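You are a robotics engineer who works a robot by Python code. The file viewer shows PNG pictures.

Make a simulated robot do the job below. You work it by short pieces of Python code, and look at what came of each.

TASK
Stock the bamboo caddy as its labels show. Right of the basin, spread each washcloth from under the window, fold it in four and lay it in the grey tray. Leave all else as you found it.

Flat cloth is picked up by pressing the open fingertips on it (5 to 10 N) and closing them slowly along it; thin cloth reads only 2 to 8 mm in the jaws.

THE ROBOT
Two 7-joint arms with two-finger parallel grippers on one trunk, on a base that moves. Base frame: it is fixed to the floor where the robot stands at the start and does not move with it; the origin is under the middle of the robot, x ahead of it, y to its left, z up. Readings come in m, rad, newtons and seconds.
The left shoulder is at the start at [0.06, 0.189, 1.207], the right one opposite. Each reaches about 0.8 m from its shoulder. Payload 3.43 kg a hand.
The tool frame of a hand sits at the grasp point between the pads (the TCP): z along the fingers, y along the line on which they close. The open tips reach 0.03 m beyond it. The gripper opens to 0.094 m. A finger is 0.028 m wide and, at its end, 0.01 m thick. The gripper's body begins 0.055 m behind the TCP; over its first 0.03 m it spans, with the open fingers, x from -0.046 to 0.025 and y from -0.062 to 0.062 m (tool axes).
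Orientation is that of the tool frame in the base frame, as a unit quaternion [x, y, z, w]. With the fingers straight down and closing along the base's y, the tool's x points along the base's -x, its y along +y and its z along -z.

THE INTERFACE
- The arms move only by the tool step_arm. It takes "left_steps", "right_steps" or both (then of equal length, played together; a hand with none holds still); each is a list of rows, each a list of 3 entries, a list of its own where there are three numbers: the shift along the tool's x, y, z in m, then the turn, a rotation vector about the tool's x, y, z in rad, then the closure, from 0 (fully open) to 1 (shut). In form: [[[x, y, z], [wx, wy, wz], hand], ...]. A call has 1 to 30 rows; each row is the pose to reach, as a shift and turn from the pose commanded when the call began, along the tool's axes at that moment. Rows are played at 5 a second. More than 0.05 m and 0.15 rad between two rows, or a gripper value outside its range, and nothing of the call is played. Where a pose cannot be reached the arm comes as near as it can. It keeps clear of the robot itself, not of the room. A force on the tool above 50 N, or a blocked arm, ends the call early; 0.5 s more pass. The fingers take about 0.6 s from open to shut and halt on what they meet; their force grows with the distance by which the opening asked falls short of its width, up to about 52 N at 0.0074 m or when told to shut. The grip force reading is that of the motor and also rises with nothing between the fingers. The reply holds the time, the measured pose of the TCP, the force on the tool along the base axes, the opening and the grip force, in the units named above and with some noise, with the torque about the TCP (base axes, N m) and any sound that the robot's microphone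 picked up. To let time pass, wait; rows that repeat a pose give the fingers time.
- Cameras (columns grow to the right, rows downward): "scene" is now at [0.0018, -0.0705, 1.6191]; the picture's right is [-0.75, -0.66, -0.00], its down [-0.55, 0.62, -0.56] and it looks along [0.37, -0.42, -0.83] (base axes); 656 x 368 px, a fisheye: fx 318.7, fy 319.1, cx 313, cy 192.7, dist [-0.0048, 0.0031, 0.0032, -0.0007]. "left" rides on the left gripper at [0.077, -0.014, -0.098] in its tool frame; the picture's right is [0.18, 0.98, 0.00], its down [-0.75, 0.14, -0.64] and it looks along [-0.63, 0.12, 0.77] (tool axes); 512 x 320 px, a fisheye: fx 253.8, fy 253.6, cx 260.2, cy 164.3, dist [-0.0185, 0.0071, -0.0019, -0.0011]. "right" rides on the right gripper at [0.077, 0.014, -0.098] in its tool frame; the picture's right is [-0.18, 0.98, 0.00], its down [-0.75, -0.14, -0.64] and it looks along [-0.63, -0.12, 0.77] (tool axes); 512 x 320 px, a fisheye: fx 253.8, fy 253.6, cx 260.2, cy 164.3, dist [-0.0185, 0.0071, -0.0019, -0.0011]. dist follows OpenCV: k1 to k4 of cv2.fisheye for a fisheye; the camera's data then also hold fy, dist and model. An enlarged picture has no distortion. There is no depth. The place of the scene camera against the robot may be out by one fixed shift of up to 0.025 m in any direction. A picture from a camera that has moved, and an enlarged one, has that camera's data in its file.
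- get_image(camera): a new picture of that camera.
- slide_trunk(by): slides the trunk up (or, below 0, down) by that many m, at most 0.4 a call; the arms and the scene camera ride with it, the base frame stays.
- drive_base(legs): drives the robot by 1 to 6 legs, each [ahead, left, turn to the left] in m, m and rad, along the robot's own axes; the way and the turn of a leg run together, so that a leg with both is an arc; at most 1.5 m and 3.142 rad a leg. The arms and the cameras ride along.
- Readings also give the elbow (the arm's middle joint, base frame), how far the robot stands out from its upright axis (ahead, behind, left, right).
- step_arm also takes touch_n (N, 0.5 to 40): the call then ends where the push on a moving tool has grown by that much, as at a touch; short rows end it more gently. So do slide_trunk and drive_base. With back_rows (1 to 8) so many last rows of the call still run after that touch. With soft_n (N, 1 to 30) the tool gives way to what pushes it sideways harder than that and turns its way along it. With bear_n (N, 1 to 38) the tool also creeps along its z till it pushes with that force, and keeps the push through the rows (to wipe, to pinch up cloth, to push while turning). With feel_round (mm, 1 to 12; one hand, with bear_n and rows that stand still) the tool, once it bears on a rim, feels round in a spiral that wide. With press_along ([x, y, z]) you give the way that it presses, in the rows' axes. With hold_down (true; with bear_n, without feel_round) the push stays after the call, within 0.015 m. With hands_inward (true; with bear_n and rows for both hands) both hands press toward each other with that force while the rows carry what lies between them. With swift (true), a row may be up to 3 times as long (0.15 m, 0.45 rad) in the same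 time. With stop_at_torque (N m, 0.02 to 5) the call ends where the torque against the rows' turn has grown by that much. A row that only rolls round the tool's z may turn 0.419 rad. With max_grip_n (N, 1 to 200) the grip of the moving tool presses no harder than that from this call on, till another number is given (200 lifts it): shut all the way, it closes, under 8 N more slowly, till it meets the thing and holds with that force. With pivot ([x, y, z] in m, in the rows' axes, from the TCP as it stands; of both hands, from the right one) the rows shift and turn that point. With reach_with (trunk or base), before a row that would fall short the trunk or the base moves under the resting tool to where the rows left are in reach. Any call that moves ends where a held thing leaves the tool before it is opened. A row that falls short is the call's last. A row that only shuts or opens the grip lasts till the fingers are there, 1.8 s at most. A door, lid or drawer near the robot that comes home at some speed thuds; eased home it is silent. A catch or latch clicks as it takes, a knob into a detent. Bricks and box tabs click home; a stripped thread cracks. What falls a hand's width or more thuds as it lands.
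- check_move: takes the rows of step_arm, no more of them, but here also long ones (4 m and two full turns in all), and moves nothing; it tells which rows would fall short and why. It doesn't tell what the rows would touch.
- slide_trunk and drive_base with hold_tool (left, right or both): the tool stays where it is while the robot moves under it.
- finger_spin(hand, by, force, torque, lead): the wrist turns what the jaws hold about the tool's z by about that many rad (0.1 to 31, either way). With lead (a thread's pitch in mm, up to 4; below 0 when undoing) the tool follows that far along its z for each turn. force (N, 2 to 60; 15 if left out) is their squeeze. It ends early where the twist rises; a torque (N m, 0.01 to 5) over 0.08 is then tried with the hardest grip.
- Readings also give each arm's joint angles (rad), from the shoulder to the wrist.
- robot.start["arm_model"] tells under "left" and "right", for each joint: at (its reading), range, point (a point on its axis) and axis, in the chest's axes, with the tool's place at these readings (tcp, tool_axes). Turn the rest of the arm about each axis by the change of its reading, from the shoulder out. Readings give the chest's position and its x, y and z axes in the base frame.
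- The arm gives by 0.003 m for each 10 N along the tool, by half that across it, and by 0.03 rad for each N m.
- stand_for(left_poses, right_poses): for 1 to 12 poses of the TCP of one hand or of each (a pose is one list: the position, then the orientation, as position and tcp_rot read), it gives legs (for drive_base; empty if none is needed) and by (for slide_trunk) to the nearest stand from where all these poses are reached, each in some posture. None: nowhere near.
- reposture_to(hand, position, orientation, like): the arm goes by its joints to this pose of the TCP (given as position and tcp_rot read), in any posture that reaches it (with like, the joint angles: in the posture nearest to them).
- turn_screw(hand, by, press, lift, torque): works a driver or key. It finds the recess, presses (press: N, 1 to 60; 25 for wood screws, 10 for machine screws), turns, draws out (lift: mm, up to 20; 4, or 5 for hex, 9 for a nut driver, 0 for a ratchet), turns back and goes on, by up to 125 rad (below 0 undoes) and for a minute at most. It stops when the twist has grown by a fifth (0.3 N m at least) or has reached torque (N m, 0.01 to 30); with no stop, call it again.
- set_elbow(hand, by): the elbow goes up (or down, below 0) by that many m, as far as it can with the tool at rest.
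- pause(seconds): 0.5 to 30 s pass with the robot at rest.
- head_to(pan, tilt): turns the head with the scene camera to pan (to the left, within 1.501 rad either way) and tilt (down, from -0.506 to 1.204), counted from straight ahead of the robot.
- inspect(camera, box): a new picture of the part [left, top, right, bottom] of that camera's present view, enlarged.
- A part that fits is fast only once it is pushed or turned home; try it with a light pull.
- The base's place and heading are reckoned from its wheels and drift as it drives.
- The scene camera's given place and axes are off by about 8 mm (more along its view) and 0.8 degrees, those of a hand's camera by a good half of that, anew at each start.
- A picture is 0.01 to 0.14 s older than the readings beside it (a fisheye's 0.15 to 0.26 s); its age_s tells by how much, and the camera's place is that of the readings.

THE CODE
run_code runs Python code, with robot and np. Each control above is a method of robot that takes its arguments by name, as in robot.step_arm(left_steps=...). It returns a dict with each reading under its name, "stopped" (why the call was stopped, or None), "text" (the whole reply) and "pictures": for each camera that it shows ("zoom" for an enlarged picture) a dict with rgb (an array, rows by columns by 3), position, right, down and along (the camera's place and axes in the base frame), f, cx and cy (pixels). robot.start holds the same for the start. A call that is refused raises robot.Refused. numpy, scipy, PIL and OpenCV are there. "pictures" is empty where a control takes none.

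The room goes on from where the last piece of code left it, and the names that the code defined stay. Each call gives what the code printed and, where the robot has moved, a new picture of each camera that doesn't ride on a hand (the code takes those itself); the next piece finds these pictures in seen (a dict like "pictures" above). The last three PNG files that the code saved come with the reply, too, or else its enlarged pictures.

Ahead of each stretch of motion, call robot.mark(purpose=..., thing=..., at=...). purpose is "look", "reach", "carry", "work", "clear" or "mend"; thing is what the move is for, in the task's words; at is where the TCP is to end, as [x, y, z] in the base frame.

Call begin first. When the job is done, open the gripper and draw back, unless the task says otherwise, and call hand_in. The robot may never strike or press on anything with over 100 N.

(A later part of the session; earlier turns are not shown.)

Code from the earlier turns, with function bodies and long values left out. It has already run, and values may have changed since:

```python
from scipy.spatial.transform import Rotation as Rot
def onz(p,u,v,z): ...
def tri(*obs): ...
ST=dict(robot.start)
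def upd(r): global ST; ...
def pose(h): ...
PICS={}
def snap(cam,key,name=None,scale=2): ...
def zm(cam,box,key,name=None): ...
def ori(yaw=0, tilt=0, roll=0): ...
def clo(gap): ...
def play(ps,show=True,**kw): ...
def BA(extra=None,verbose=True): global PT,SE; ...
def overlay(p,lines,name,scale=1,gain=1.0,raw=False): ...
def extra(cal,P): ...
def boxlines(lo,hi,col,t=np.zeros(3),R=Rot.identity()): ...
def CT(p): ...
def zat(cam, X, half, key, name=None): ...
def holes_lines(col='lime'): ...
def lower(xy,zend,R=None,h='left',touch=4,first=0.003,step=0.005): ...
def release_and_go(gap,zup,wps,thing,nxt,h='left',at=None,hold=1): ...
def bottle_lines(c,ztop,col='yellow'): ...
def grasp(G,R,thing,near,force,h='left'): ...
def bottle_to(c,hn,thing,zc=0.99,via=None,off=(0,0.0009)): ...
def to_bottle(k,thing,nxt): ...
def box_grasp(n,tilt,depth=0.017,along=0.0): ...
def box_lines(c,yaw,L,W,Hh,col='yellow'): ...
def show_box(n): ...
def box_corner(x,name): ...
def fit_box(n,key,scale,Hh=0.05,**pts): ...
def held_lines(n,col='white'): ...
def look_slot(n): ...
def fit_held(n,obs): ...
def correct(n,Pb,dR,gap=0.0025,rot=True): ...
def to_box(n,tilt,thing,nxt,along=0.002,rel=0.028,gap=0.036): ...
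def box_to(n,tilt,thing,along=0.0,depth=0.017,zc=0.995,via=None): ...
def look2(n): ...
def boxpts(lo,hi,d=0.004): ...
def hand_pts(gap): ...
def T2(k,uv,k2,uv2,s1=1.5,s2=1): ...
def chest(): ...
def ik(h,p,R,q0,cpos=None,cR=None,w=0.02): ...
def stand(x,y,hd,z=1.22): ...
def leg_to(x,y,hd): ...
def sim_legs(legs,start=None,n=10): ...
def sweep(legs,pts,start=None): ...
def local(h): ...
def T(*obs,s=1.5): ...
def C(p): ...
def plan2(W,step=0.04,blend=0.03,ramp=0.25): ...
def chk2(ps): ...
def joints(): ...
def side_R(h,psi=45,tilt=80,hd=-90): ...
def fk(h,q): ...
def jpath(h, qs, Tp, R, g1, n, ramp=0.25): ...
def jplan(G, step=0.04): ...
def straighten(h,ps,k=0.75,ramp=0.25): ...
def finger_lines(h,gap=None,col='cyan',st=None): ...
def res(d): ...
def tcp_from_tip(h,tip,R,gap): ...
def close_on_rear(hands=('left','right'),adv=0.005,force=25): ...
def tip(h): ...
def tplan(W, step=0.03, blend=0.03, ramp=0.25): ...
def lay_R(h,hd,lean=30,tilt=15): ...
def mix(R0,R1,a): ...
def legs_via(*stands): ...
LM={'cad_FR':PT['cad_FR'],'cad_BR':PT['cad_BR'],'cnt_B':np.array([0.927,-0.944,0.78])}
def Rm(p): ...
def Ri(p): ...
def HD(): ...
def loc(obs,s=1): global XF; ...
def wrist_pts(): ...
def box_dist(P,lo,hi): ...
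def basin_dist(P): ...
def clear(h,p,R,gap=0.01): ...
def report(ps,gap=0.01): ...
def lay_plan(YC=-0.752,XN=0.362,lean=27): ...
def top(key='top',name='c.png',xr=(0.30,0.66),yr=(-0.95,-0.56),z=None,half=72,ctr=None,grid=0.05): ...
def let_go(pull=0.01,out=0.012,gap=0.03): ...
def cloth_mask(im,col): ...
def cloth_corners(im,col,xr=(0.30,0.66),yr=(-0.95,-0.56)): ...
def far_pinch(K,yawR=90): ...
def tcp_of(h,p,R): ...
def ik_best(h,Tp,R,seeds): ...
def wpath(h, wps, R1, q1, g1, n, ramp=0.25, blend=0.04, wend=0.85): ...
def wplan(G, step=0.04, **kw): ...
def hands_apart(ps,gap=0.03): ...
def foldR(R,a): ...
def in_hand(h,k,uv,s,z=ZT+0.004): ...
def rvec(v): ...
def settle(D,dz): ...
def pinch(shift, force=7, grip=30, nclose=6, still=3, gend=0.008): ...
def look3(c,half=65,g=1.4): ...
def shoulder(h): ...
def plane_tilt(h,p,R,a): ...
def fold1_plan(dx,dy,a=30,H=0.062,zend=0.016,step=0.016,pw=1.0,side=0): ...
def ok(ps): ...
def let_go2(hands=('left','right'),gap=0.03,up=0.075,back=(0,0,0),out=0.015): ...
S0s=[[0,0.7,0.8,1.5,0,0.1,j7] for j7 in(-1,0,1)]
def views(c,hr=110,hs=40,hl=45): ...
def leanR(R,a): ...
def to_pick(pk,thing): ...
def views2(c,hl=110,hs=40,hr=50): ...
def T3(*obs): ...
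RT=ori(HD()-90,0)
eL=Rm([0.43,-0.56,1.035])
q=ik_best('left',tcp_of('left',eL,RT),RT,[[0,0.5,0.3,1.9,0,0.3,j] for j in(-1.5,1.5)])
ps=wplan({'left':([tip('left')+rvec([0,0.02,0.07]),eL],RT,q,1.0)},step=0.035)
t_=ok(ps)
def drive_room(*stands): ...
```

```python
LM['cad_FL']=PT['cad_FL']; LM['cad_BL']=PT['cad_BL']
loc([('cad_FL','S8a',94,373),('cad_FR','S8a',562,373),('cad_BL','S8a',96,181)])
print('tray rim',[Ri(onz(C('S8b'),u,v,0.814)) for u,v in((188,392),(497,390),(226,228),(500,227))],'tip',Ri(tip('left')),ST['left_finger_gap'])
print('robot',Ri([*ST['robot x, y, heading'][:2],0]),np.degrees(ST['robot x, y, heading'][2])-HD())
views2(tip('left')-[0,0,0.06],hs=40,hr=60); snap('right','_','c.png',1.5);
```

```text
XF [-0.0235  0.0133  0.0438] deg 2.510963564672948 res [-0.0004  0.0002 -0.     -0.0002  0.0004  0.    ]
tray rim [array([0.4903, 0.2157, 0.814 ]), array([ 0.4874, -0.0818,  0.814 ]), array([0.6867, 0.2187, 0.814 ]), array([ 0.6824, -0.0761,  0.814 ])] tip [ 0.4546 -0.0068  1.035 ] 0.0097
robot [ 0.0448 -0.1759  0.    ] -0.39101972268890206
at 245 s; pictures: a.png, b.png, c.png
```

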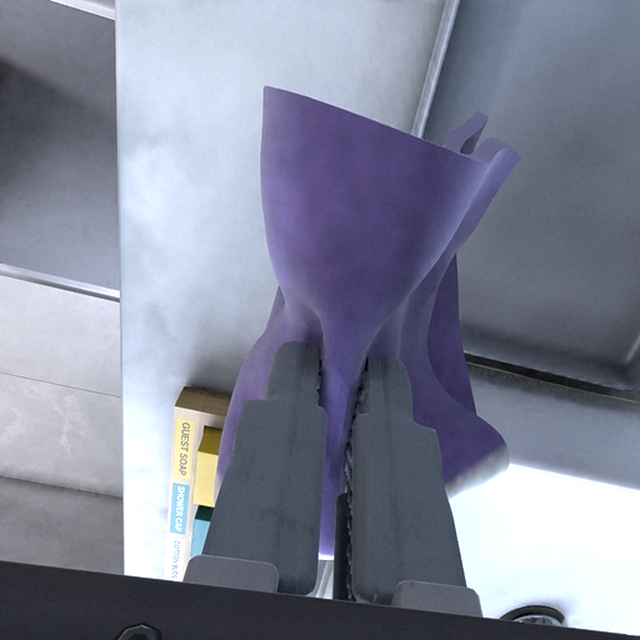

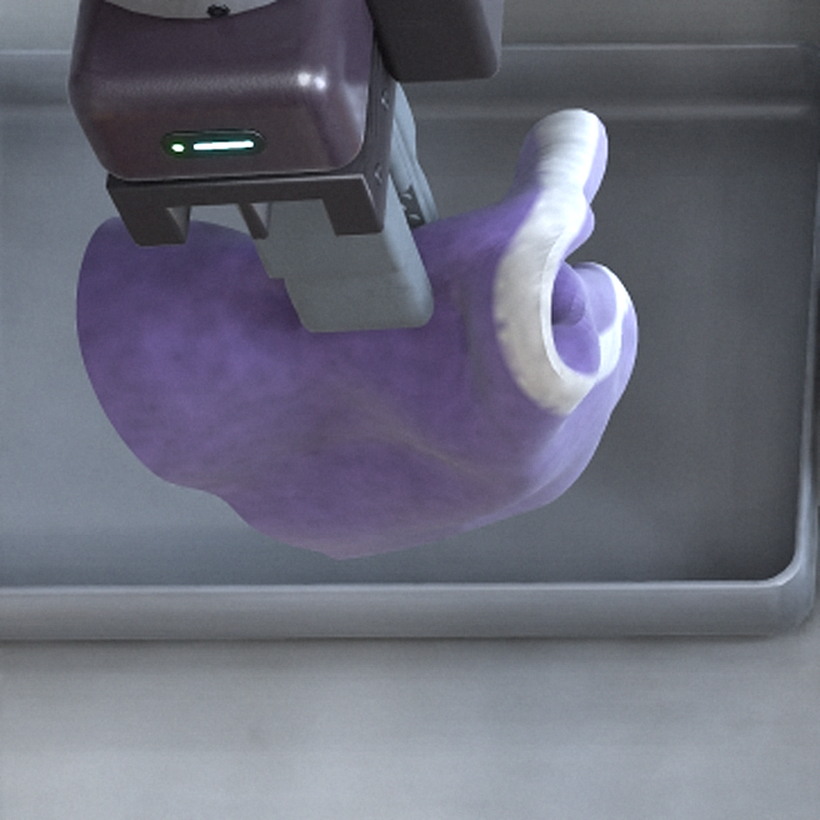

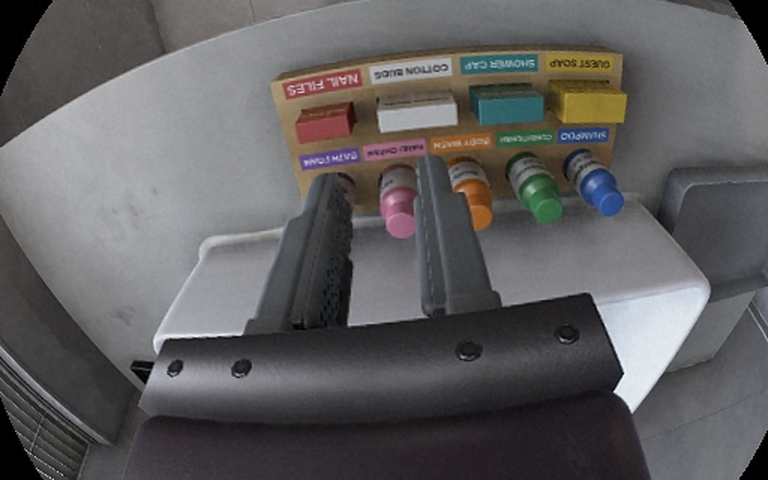

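```python
RT=ori(HD()-90,0); YT=0.14
def tray_path(pts,y,a=(0,0),step=0.025):
    ps=tplan({'left':[(Rm([x,y,z]),RT) for x,z in pts]},step=step,blend=0.025); return ps
ps=tray_path([(0.60,1.01),(0.645,0.945),(0.615,0.905),(0.605,0.875)],YT); t_=ok(ps); print(t_)
if 'every row' in t_:
    play(ps); joints()
    zat('left',tip('left')+[0,0,-0.04],130,'cl'); overlay('cl',[],'a.png',1.4,1.3)
    zat('scene',Rm([0.59,YT,0.82]),40,'cs'); overlay('cs',[],'b.png',1.25,1.4)
```

```text
every row is in reach
t=249.3 stopped=None
 left: p=[0.5758 0.1815 0.9061] q=[0.69  0.724 0.    0.   ] F=[-0.4, 0.1, -0.5] M=[-0.02, -0.02, 0.13] gap=0.0097 gf=29.5
  | left joints allow a turn about the tool's z of: [1.047, -4.712]
qL [0.257, 1.246, -0.049, 1.23, -0.002, 0.71, -1.817] qR [-0.077, 0.6, 0.162, 2.251, -0.002, 0.131, 0.024] chest [0.0314, -0.1597, 1.218]
at 250 s; pictures: scene, a.png, b.png
```

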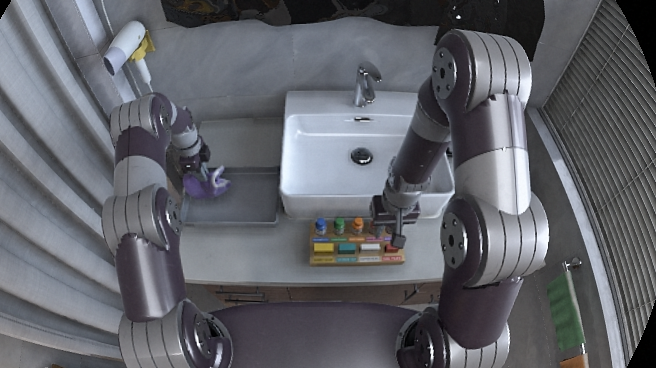

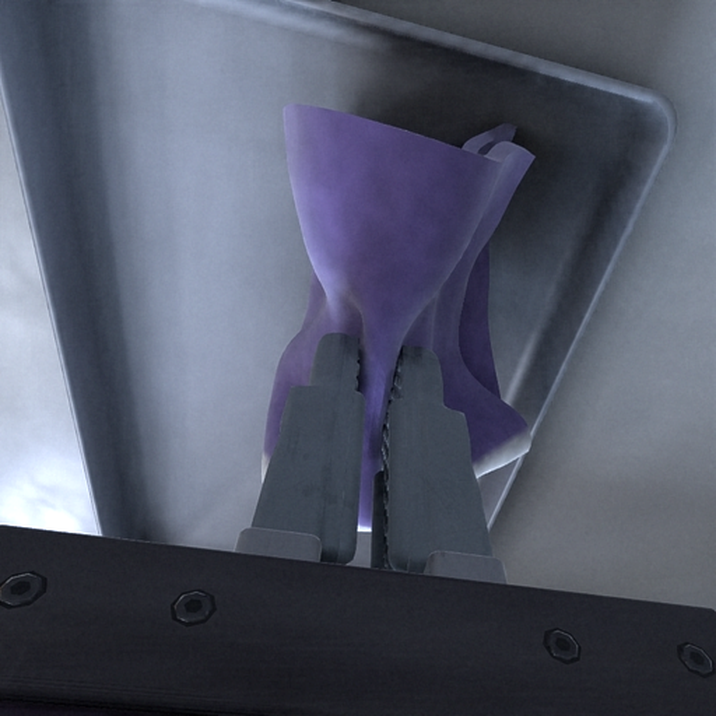

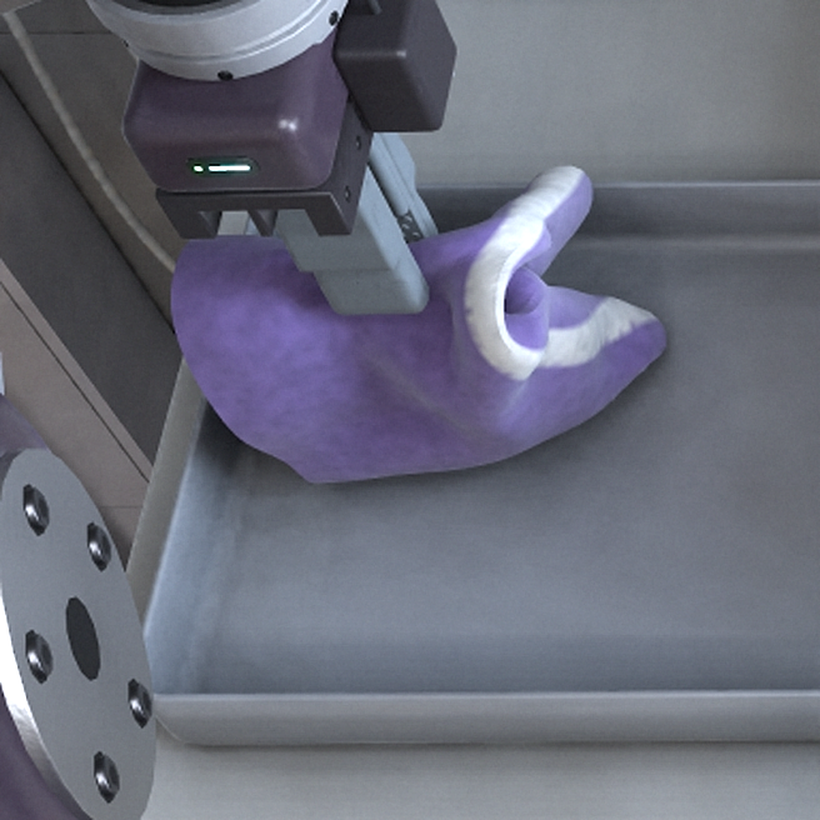

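```python
for nm,uv in dict(corner=(662,335),corner2=(615,298),belly=(320,483),belly2=(480,465)).items(): print(nm,Ri(onz(C('cs'),uv[0]/1.25,uv[1]/1.25,0.788)))
print('top corner',Ri(T3(('cs',578,172,1.25),('cl',528,445,1.4))[0]),Ri(tip('left')))
print([Ri(onz(C('cl'),u/1.4,v/1.4,z)) for u,v,z in((513,125,0.79),(490,260,0.79),(495,370,0.79),(533,157,0.822))])
```

```text
corner [0.6404 0.079  0.788 ]
corner2 [0.6563 0.0974 0.788 ]
belly [0.5825 0.1865 0.788 ]
belly2 [0.5887 0.1338 0.788 ]
top corner [0.6765 0.1015 0.8343] [0.6061 0.1418 0.8751]
[array([0.6436, 0.2004, 0.79  ]), array([0.6499, 0.1558, 0.79  ]), array([0.6675, 0.1094, 0.79  ]), array([0.6452, 0.1961, 0.822 ])]
at 250 s; pictures: none, as the robot has not moved
```

```python
ps=tray_path([(0.597,0.845),(0.583,0.818),(0.572,0.803)],YT+0.001,step=0.012); t_=ok(ps); print(t_)
play(ps)
zat('left',tip('left')+[0,0,-0.02],130,'cl'); overlay('cl',[],'a.png',1.4,1.3)
zat('scene',Rm([0.59,YT,0.80]),40,'cs'); overlay('cs',[],'b.png',1.25,1.4)
```

```text
every row is in reach
t=251.2 stopped=None
 left: p=[0.5424 0.1787 0.8353] q=[0.692 0.722 0.002 0.002] F=[0.9, 0.5, 2.5] M=[0.02, -0.05, 0.09] gap=0.0097 gf=29.3
  | left joints allow a turn about the tool's z of: [1.047, -4.887]
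at 251 s; pictures: scene, a.png, b.png
```

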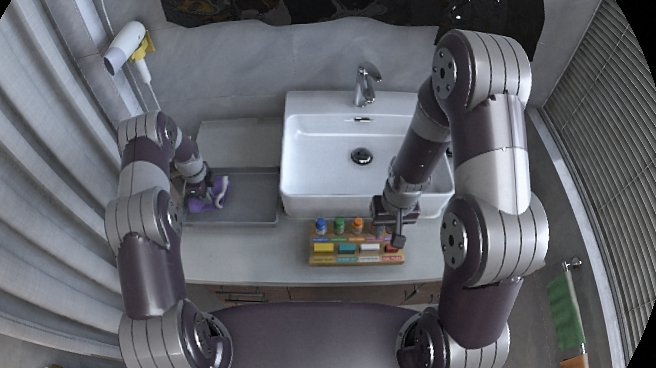

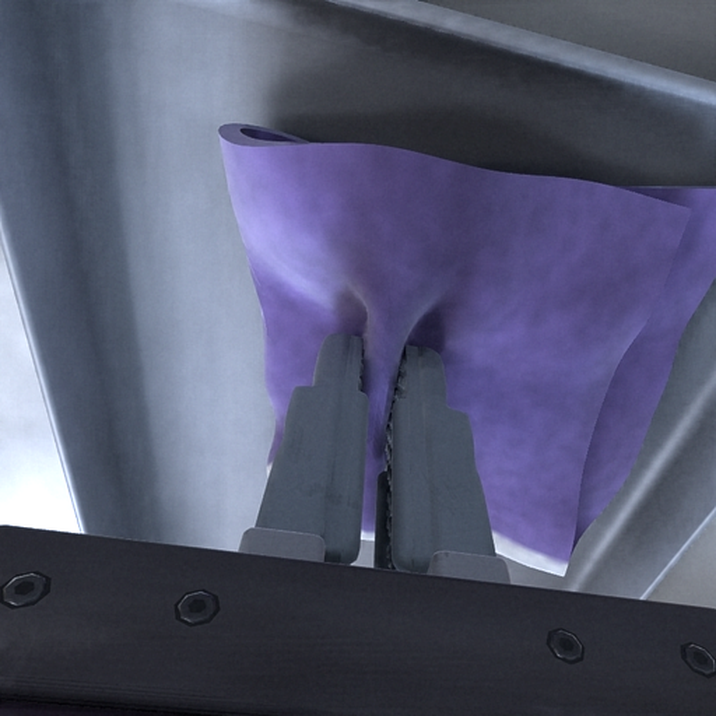

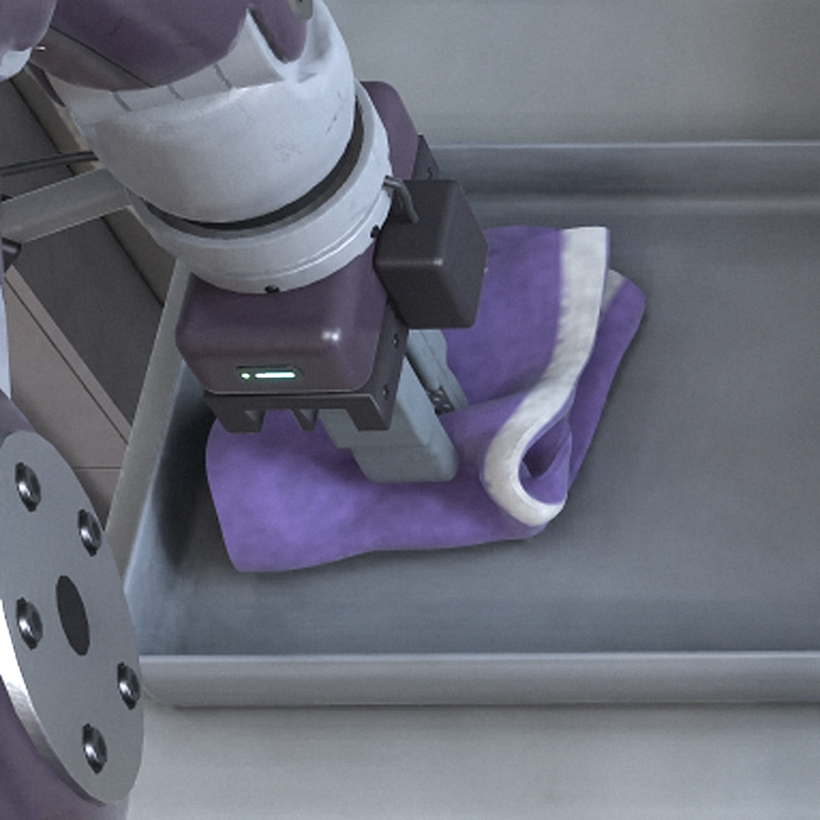

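```python
def unpinch(h,d,gap=0.046,rise=0.002):
    t,R=pose(h); g0=ST[h+'_finger_gap']; rows=[]
    for a in (0.25,0.5,0.75,1.0,1.0):
        g=g0+0.002+(gap-g0-0.002)*a; rows.append((t+rvec(d)*(g-g0)/2+[0,0,rise*a],R,clo(g)))
    e=rows[-1][0]
    rows+=[(e+[0,0,z],R,clo(gap)) for z in(0.008,0.025,0.05)]
    return rows
rows=unpinch('left',[-1,0,0]); e=rows[-1][0]
rows+=[(e+rvec([-0.01,0,0.03]),rows[-1][1],rows[-1][2]),(e+rvec([-0.035,-0.005,0.055]),rows[-1][1],rows[-1][2]),(e+rvec([-0.06,-0.01,0.07]),rows[-1][1],rows[-1][2])]
robot.mark(purpose='clear',thing='folded purple washcloth',at=[float(v) for v in rows[-1][0]])
play({'left':rows})
zat('left',Rm([0.59,YT,0.79]),90,'cl'); overlay('cl',[],'a.png',1.4,1.3)
zat('scene',Rm([0.59,YT,0.80]),40,'cs'); overlay('cs',[],'b.png',1.25,1.4)
```

```text
t=254.2 stopped=None
 left: p=[0.465  0.1659 0.9565] q=[ 0.692  0.722 -0.001 -0.002] F=[-0.5, 0.0, -0.2] M=[0.0, -0.08, 0.0] gap=0.046 gf=0.1
  | left joints allow a turn about the tool's z of: [1.047, -4.887]
at 254 s; pictures: scene, a.png, b.png
```

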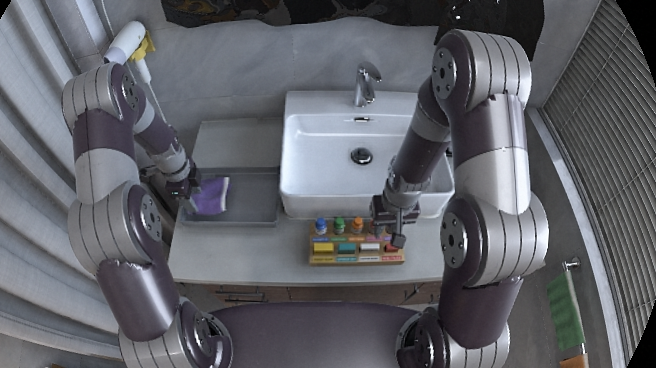

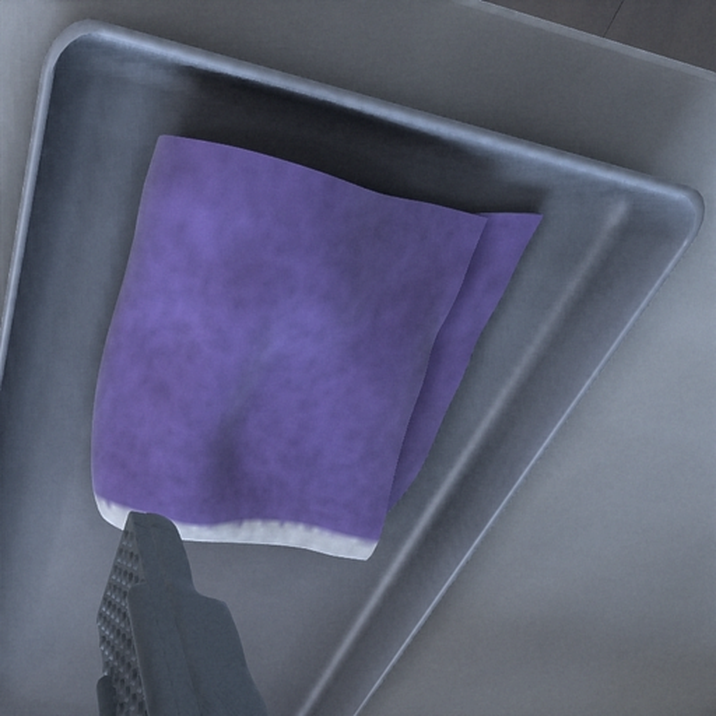

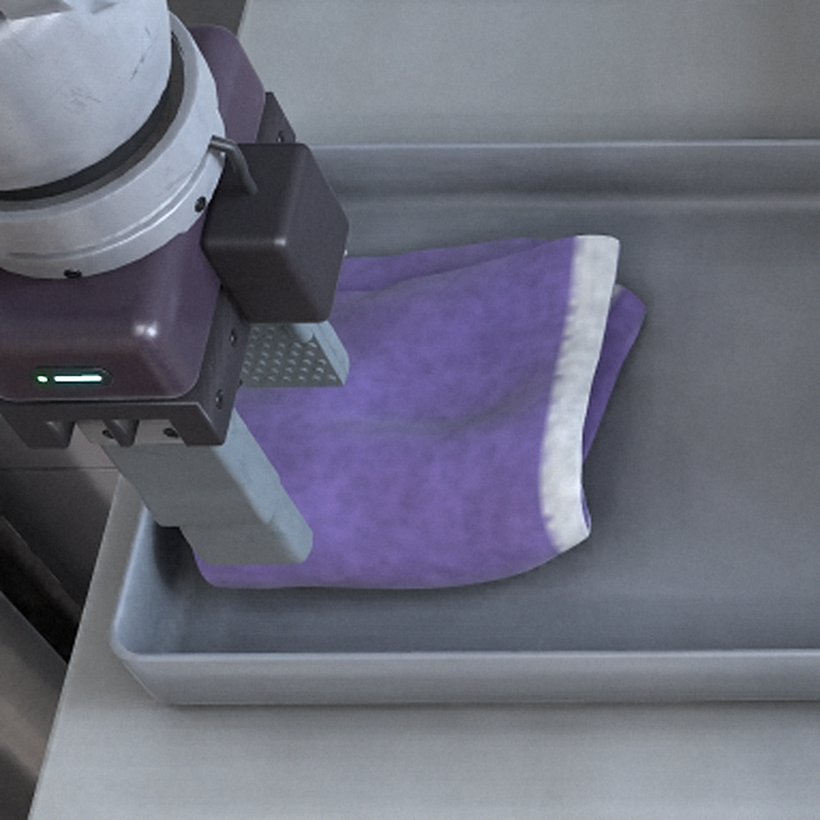

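```python
snap('scene','S9','a.png',2)
zat('scene',Rm([0.59,0.07,0.79]),55,'t4'); overlay('t4',[],'b.png',1.25,1.3)
zat('left',Rm([0.59,0.12,0.79]),110,'t5'); overlay('t5',[],'c.png',1.25,1.3)
joints(); print(local('left'),local('right'),ST['robot x, y, heading'],ST['stands out'],ST['trunk travel left (down, up)'])
for k in ['S4','S5','S6','S7']: print(k,PICS[k]['st']['robot x, y, heading'],PICS[k]['st']['head pan, tilt'],PICS[k]['st']['chest position'],PICS[k]['st']['left_position'],PICS[k]['st']['right_position'],PICS[k]['st']['left_joint angles'],PICS[k]['st']['right_joint angles'])
```

```text
qL [0.3, 0.796, 0.141, 1.782, -0.005, 0.424, -1.862] qR [-0.077, 0.602, 0.162, 2.25, -0.002, 0.134, 0.024] chest [0.0313, -0.1596, 1.218]
[0.4478 0.3098] [ 0.3537 -0.1655] [0.029, -0.1603, 0.037] [0.5, 0.25, 0.42, 0.26] [-0.79, 0.2]
S4 [0.0564, -0.211, 0.005] [-1.497, 0.902] [0.0601, -0.2162, 1.2221] [0.3618, -0.0681, 0.9966] [0.321, -0.5387, 0.9458] [-0.155, 0.576, -0.016, 2.559, -1.484, -0.021, 1.555] [0.593, 0.248, 0.831, 2.023, 0.016, 0.037, -0.62]
S5 [-0.3971, -0.4939, -1.556] [0.0, 0.998] [-0.3965, -0.4935, 1.2219] [-0.2464, -0.794, 0.9966] [-0.7173, -0.7567, 0.9459] [-0.155, 0.574, -0.014, 2.559, -1.484, -0.021, 1.555] [0.593, 0.248, 0.831, 2.023, 0.016, 0.038, -0.62]
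S6 [0.0214, -0.6923, -0.015] [0.0, 0.998] [0.0231, -0.6935, 1.2194] [0.4268, -0.5696, 1.1055] [0.4265, -0.7816, 1.1064] [0.141, 0.344, 0.016, 2.328, -1.937, -0.585, 1.998] [-0.03, 0.302, 0.089, 2.285, -1.847, -0.517, 2.061]
S7 [0.0214, -0.6923, -0.015] [1.497, 0.3] [0.0232, -0.6939, 1.2181] [0.3569, -0.5927, 0.9062] [0.3654, -0.8401, 0.9087] [-0.265, 0.23, 1.22, 1.871, -0.058, -0.695, 1.944] [-0.162, 0.855, 0.363, 2.396, -0.01, -0.988, -1.454]
at 254 s; pictures: a.png, b.png, c.png
```

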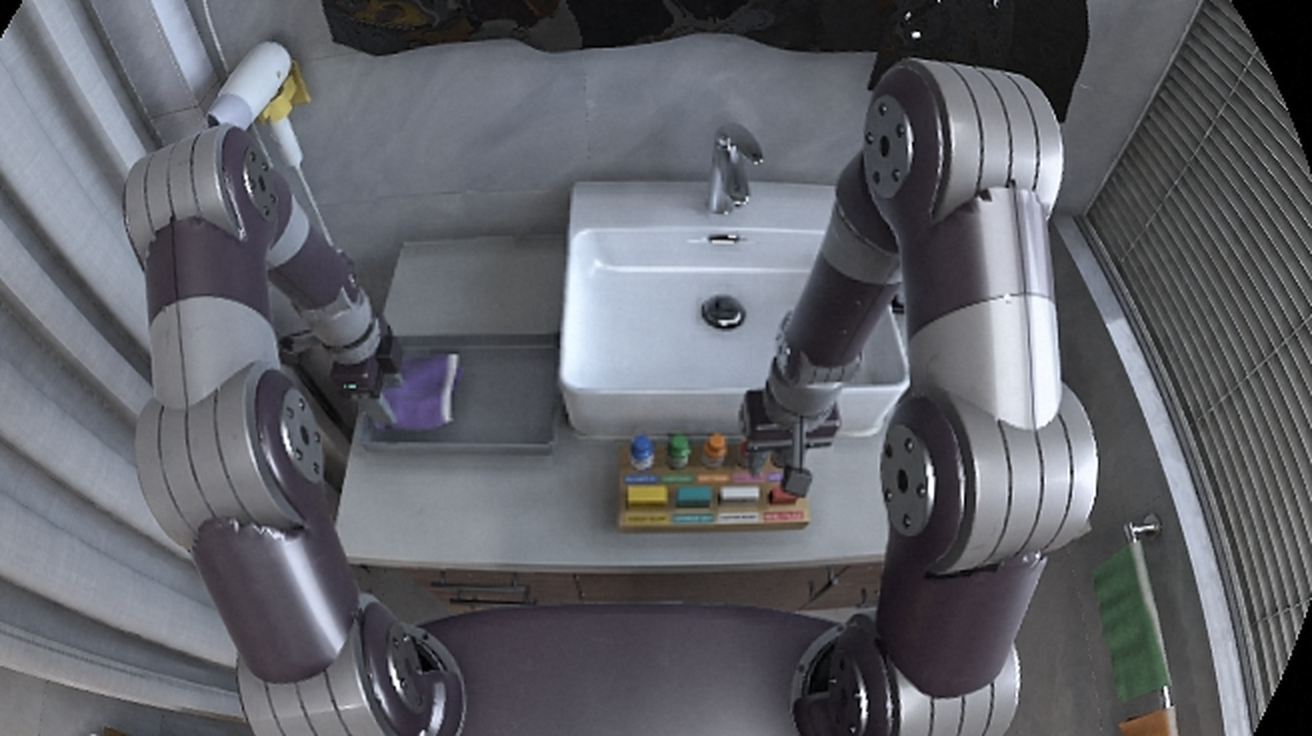

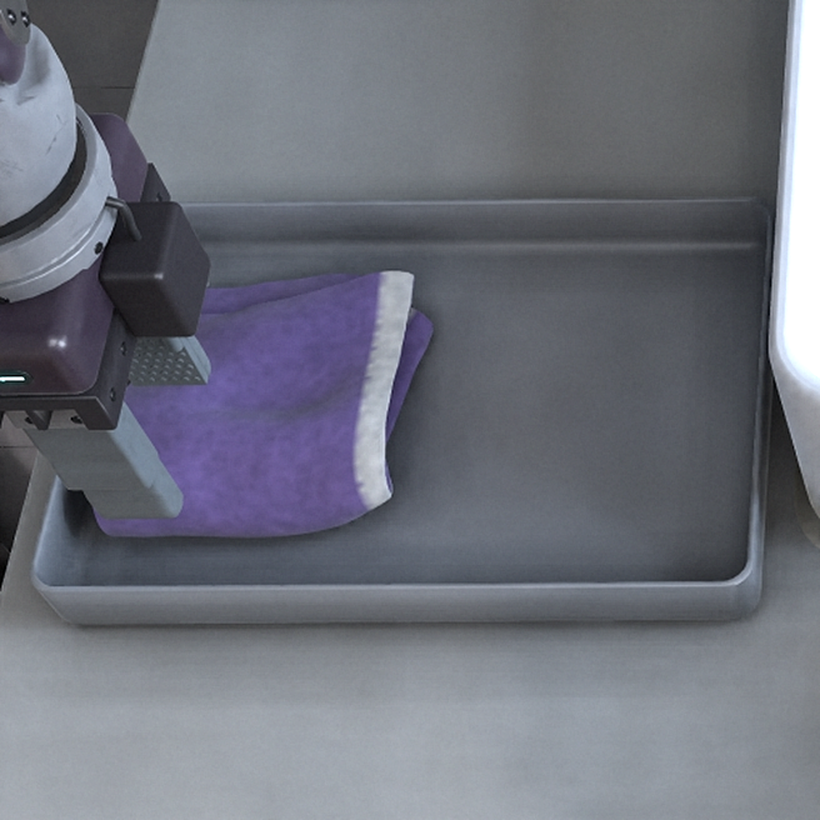

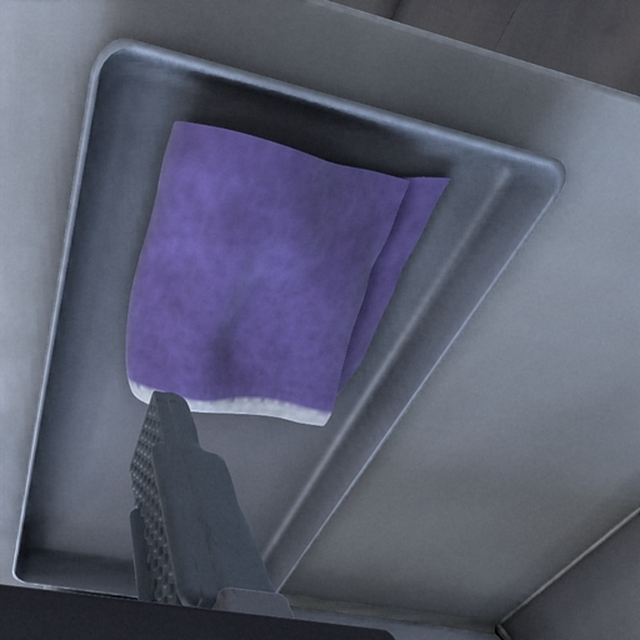

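```python
def from_local(p):
    x,y,hd=ST['robot x, y, heading']; return Rot.from_euler('z',hd).apply([p[0],p[1],0])+[x,y,p[2]]
hd=np.degrees(ST['robot x, y, heading'][2])
RL=ori(hd-30,0); eL=from_local([0.33,0.19,0.945])
qL=ik_best('left',tcp_of('left',eL,RL),RL,S0s); print(qL)
ps=wplan({'left':([eL],RL,qL,clo(0.03))}); print(len(ps['left']),ok(ps))
legs=legs_via((*Rm([-0.127,-0.495,0])[:2],-90+HD())); print(legs)
sweep(legs,[(0.36,0.19),(0.38,-0.17),(-0.25,0.25),(-0.25,-0.25)])
zat('scene',Rm([0.1,-0.96,0.8]),70,'g0'); overlay('g0',[],'a.png',1.25,1.3)
```

```text
[-0.0035  0.1939  0.7497  1.9902 -0.0038  0.2066 -0.518 ]
11 every row is in reach
[[0.11694276884439575, -0.3849717366477938, -1.56397174519374]]
[ 0.03 -0.16  2.12] base maxx 0.27 miny -0.42 [array([0.38, 0.04]), array([ 0.42, -0.32]), array([-0.23,  0.08]), array([-0.21, -0.42])]
[ 0.04 -0.2  -6.84] base maxx 0.30 miny -0.47 [array([ 0.42, -0.05]), array([ 0.4 , -0.41]), array([-0.18,  0.08]), array([-0.24, -0.42])]
[  0.04  -0.24 -15.8 ] base maxx 0.33 miny -0.54 [array([ 0.44, -0.15]), array([ 0.36, -0.51]), array([-0.13,  0.07]), array([-0.27, -0.41])]
[  0.04  -0.28 -24.76] base maxx 0.35 miny -0.60 [array([ 0.45, -0.26]), array([ 0.31, -0.59]), array([-0.08,  0.05]), array([-0.29, -0.4 ])]
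[  0.03  -0.32 -33.72] base maxx 0.36 miny -0.65 [array([ 0.44, -0.36]), array([ 0.25, -0.67]), array([-0.04,  0.03]), array([-0.31, -0.39])]
[  0.02  -0.36 -42.68] base maxx 0.36 miny -0.70 [array([ 0.41, -0.46]), array([ 0.18, -0.74]), array([ 0., -0.]), array([-0.34, -0.37])]
[ -0.    -0.39 -51.65] base maxx 0.34 miny -0.73 [array([ 0.37, -0.56]), array([ 0.1 , -0.79]), array([ 0.04, -0.04]), array([-0.35, -0.35])]
[ -0.03  -0.42 -60.61] base maxx 0.30 miny -0.74 [array([ 0.31, -0.64]), array([ 0.01, -0.84]), array([ 0.07, -0.08]), array([-0.37, -0.33])]
[ -0.06  -0.45 -69.57] base maxx 0.26 miny -0.75 [array([ 0.25, -0.72]), array([-0.08, -0.86]), array([ 0.09, -0.13]), array([-0.38, -0.3 ])]
[ -0.09  -0.47 -78.53] base maxx 0.20 miny -0.75 [array([ 0.17, -0.79]), array([-0.18, -0.88]), array([ 0.1 , -0.18]), array([-0.39, -0.28])]
[ -0.13  -0.49 -87.49] base maxx 0.13 miny -0.73 [array([ 0.08, -0.84]), array([-0.28, -0.87]), array([ 0.11, -0.23]), array([-0.39, -0.25])]
at 254 s; pictures: scene, a.png
```

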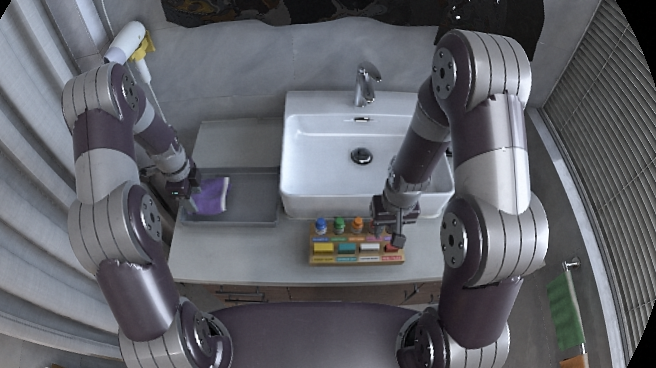

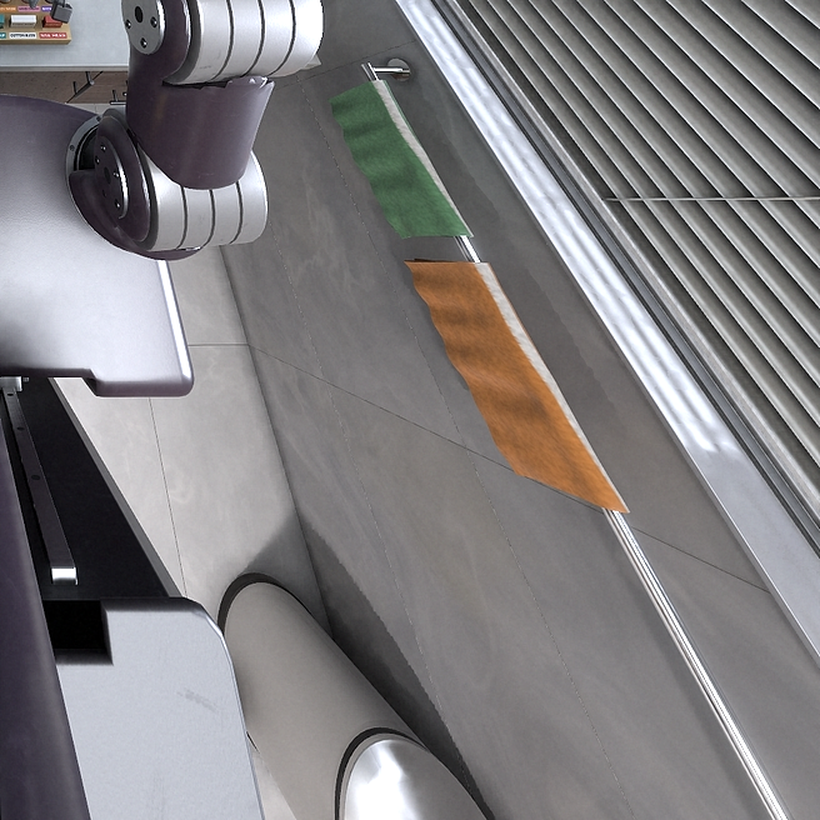

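```python
legs=legs_via((*Rm([-0.07,-0.30,0])[:2],-25+HD()),(*Rm([-0.127,-0.495,0])[:2],-90+HD())); print(legs)
sweep(legs,[(0.36,0.19),(0.38,-0.17),(-0.25,0.25),(-0.25,-0.25)])
```

```text
[[-0.08542361790202492, -0.14758322709169006, -0.4295077313974258], [0.14129107612775704, -0.16136166765126508, -1.1344640137963142]]
[ 0.03 -0.16  2.12] base maxx 0.27 miny -0.42 [array([0.38, 0.04]), array([ 0.42, -0.32]), array([-0.23,  0.08]), array([-0.21, -0.42])]
[ 0.02 -0.18 -0.34] base maxx 0.25 miny -0.43 [array([0.38, 0.01]), array([ 0.4 , -0.35]), array([-0.23,  0.08]), array([-0.23, -0.42])]
[ 0.01 -0.19 -2.8 ] base maxx 0.25 miny -0.45 [array([ 0.38, -0.02]), array([ 0.38, -0.38]), array([-0.23,  0.07]), array([-0.25, -0.43])]
[ 0.   -0.2  -5.26] base maxx 0.25 miny -0.47 [array([ 0.38, -0.05]), array([ 0.36, -0.41]), array([-0.22,  0.07]), array([-0.27, -0.43])]
[-0.01 -0.22 -7.72] base maxx 0.25 miny -0.50 [array([ 0.37, -0.08]), array([ 0.35, -0.44]), array([-0.22,  0.06]), array([-0.29, -0.43])]
[ -0.02  -0.23 -10.18] base maxx 0.25 miny -0.52 [array([ 0.37, -0.11]), array([ 0.33, -0.47]), array([-0.22,  0.06]), array([-0.31, -0.43])]
[ -0.03  -0.24 -12.65] base maxx 0.25 miny -0.54 [array([ 0.36, -0.14]), array([ 0.3 , -0.49]), array([-0.22,  0.06]), array([-0.33, -0.43])]
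[ -0.04  -0.26 -15.11] base maxx 0.25 miny -0.56 [array([ 0.36, -0.17]), array([ 0.28, -0.52]), array([-0.22,  0.05]), array([-0.35, -0.43])]
[ -0.05  -0.27 -17.57] base maxx 0.24 miny -0.58 [array([ 0.35, -0.2 ]), array([ 0.26, -0.54]), array([-0.22,  0.05]), array([-0.37, -0.43])]
[ -0.07  -0.28 -20.03] base maxx 0.23 miny -0.59 [array([ 0.34, -0.22]), array([ 0.23, -0.57]), array([-0.22,  0.04]), array([-0.39, -0.43])]
[ -0.08  -0.29 -22.49] base maxx 0.23 miny -0.61 [array([ 0.32, -0.25]), array([ 0.21, -0.59]), array([-0.22,  0.04]), array([-0.41, -0.42])]
[ -0.07  -0.31 -28.99] base maxx 0.25 miny -0.64 [array([ 0.33, -0.32]), array([ 0.18, -0.64]), array([-0.17,  0.03]), array([-0.41, -0.41])]
[ -0.07  -0.33 -35.49] base maxx 0.26 miny -0.67 [array([ 0.33, -0.39]), array([ 0.14, -0.69]), array([-0.13,  0.02]), array([-0.42, -0.39])]
[ -0.07  -0.35 -41.99] base maxx 0.27 miny -0.69 [array([ 0.32, -0.45]), array([ 0.1 , -0.73]), array([-0.09,  0.  ]), array([-0.42, -0.37])]
[ -0.07  -0.37 -48.49] base maxx 0.27 miny -0.71 [array([ 0.31, -0.52]), array([ 0.05, -0.77]), array([-0.05, -0.02]), array([-0.42, -0.35])]
[ -0.08  -0.4  -54.99] base maxx 0.26 miny -0.73 [array([ 0.29, -0.58]), array([ 0. , -0.8]), array([-0.01, -0.05]), array([-0.42, -0.33])]
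[ -0.08  -0.42 -61.49] base maxx 0.25 miny -0.74 [array([ 0.26, -0.64]), array([-0.05, -0.83]), array([ 0.02, -0.08]), array([-0.42, -0.32])]
[ -0.09  -0.44 -67.99] base maxx 0.23 miny -0.74 [array([ 0.22, -0.7 ]), array([-0.11, -0.85]), array([ 0.05, -0.11]), array([-0.42, -0.3 ])]
[ -0.1   -0.45 -74.49] base maxx 0.20 miny -0.74 [array([ 0.18, -0.75]), array([-0.16, -0.87]), array([ 0.07, -0.15]), array([-0.41, -0.28])]
[ -0.11  -0.47 -80.99] base maxx 0.17 miny -0.74 [array([ 0.13, -0.8 ]), array([-0.22, -0.87]), array([ 0.09, -0.19]), array([-0.4 , -0.26])]
[ -0.13  -0.49 -87.49] base maxx 0.13 miny -0.73 [array([ 0.08, -0.84]), array([-0.28, -0.87]), array([ 0.11, -0.23]), array([-0.39, -0.25])]
at 254 s; pictures: none, as the robot has not moved
```

```python
robot.mark(purpose='reach',thing='orange washcloth',at=[float(v) for v in Rm([0.0,-0.93,0.76])])
play(ps)
r=upd(robot.drive_base(legs=legs)); print(r['stopped'],r['robot x, y, heading']); joints()
snap('scene','S10','a.png',2); snap('left','L10','b.png',2); snap('right','R10','c.png',2)
```

```text
t=257.0 stopped=None
 left: p=[0.3505 0.0417 0.9761] q=[0.242 0.97  0.001 0.002] F=[0.3, -0.3, 0.0] M=[0.03, 0.03, 0.01] gap=0.0289 gf=0.0
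  | left joints allow a turn about the tool's z of: [2.443, -3.665]
None [-0.1296, -0.4813, -1.546]
qL [0.002, 0.513, 0.246, 2.311, -0.007, 0.066, -0.524] qR [-0.077, 0.571, 0.223, 2.217, 0.003, 0.136, 0.019] chest [-0.1293, -0.4873, 1.2195]
at 261 s; pictures: scene, a.png, b.png, c.png
```

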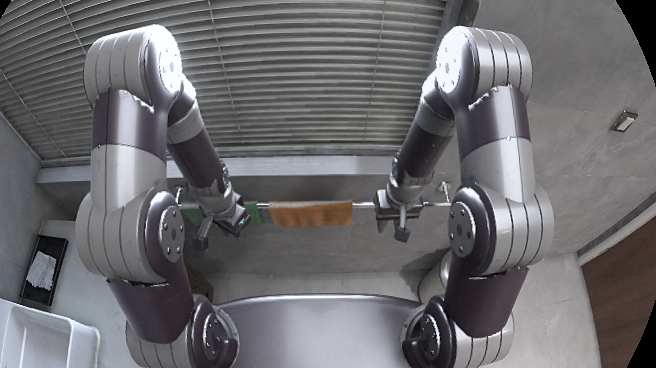

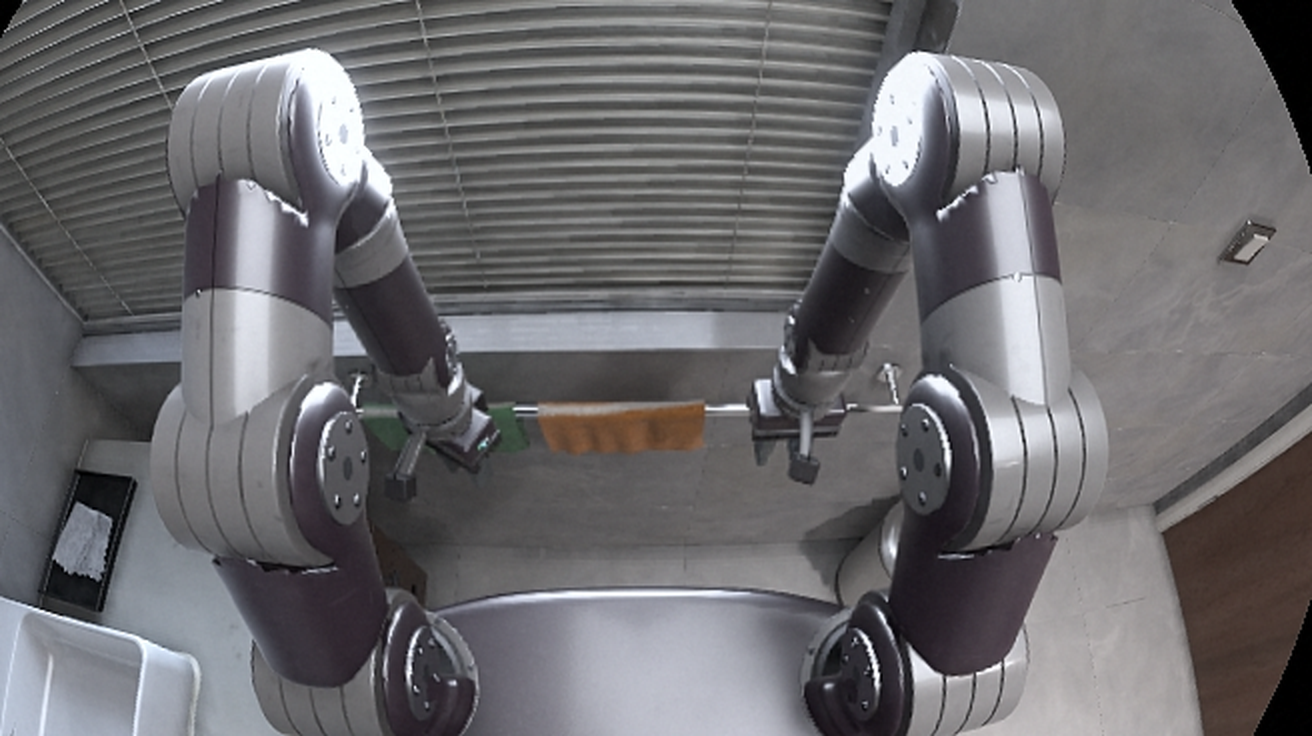

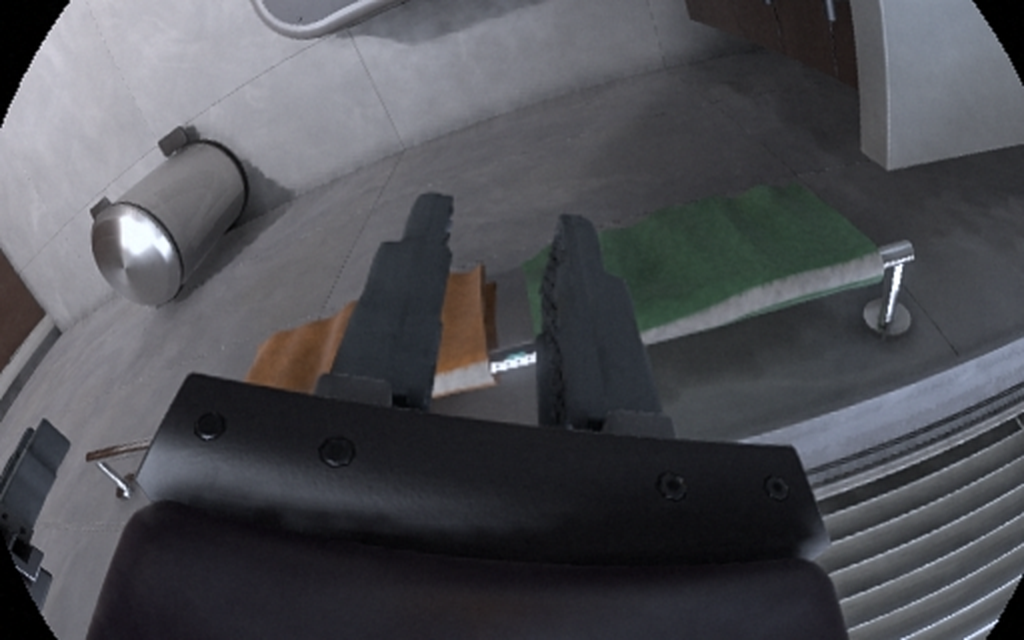

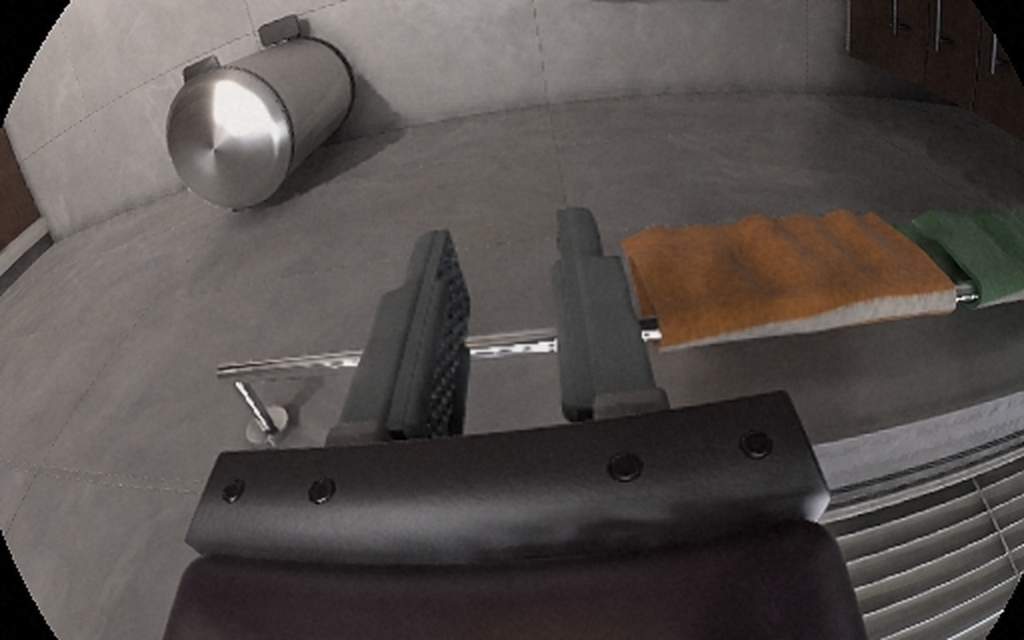

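```python
zm('scene',[255,160,365,270],'S10z','a.png')
zm('left',[200,110,290,200],'L10z','b.png')
zm('right',[300,70,490,210],'R10z','c.png')
for k in('S10z','L10z','R10z'): print(PICS[k]['rgb'].shape)
overlay('S10z',[],'a.png',1.5,1.3);overlay('L10z',[],'b.png',1.5,1.5);overlay('R10z',[],'c.png',1.5,1.5)
```

```text
(656, 656, 3)
(512, 512, 3)
(512, 512, 3)
at 261 s; pictures: a.png, b.png, c.png
```

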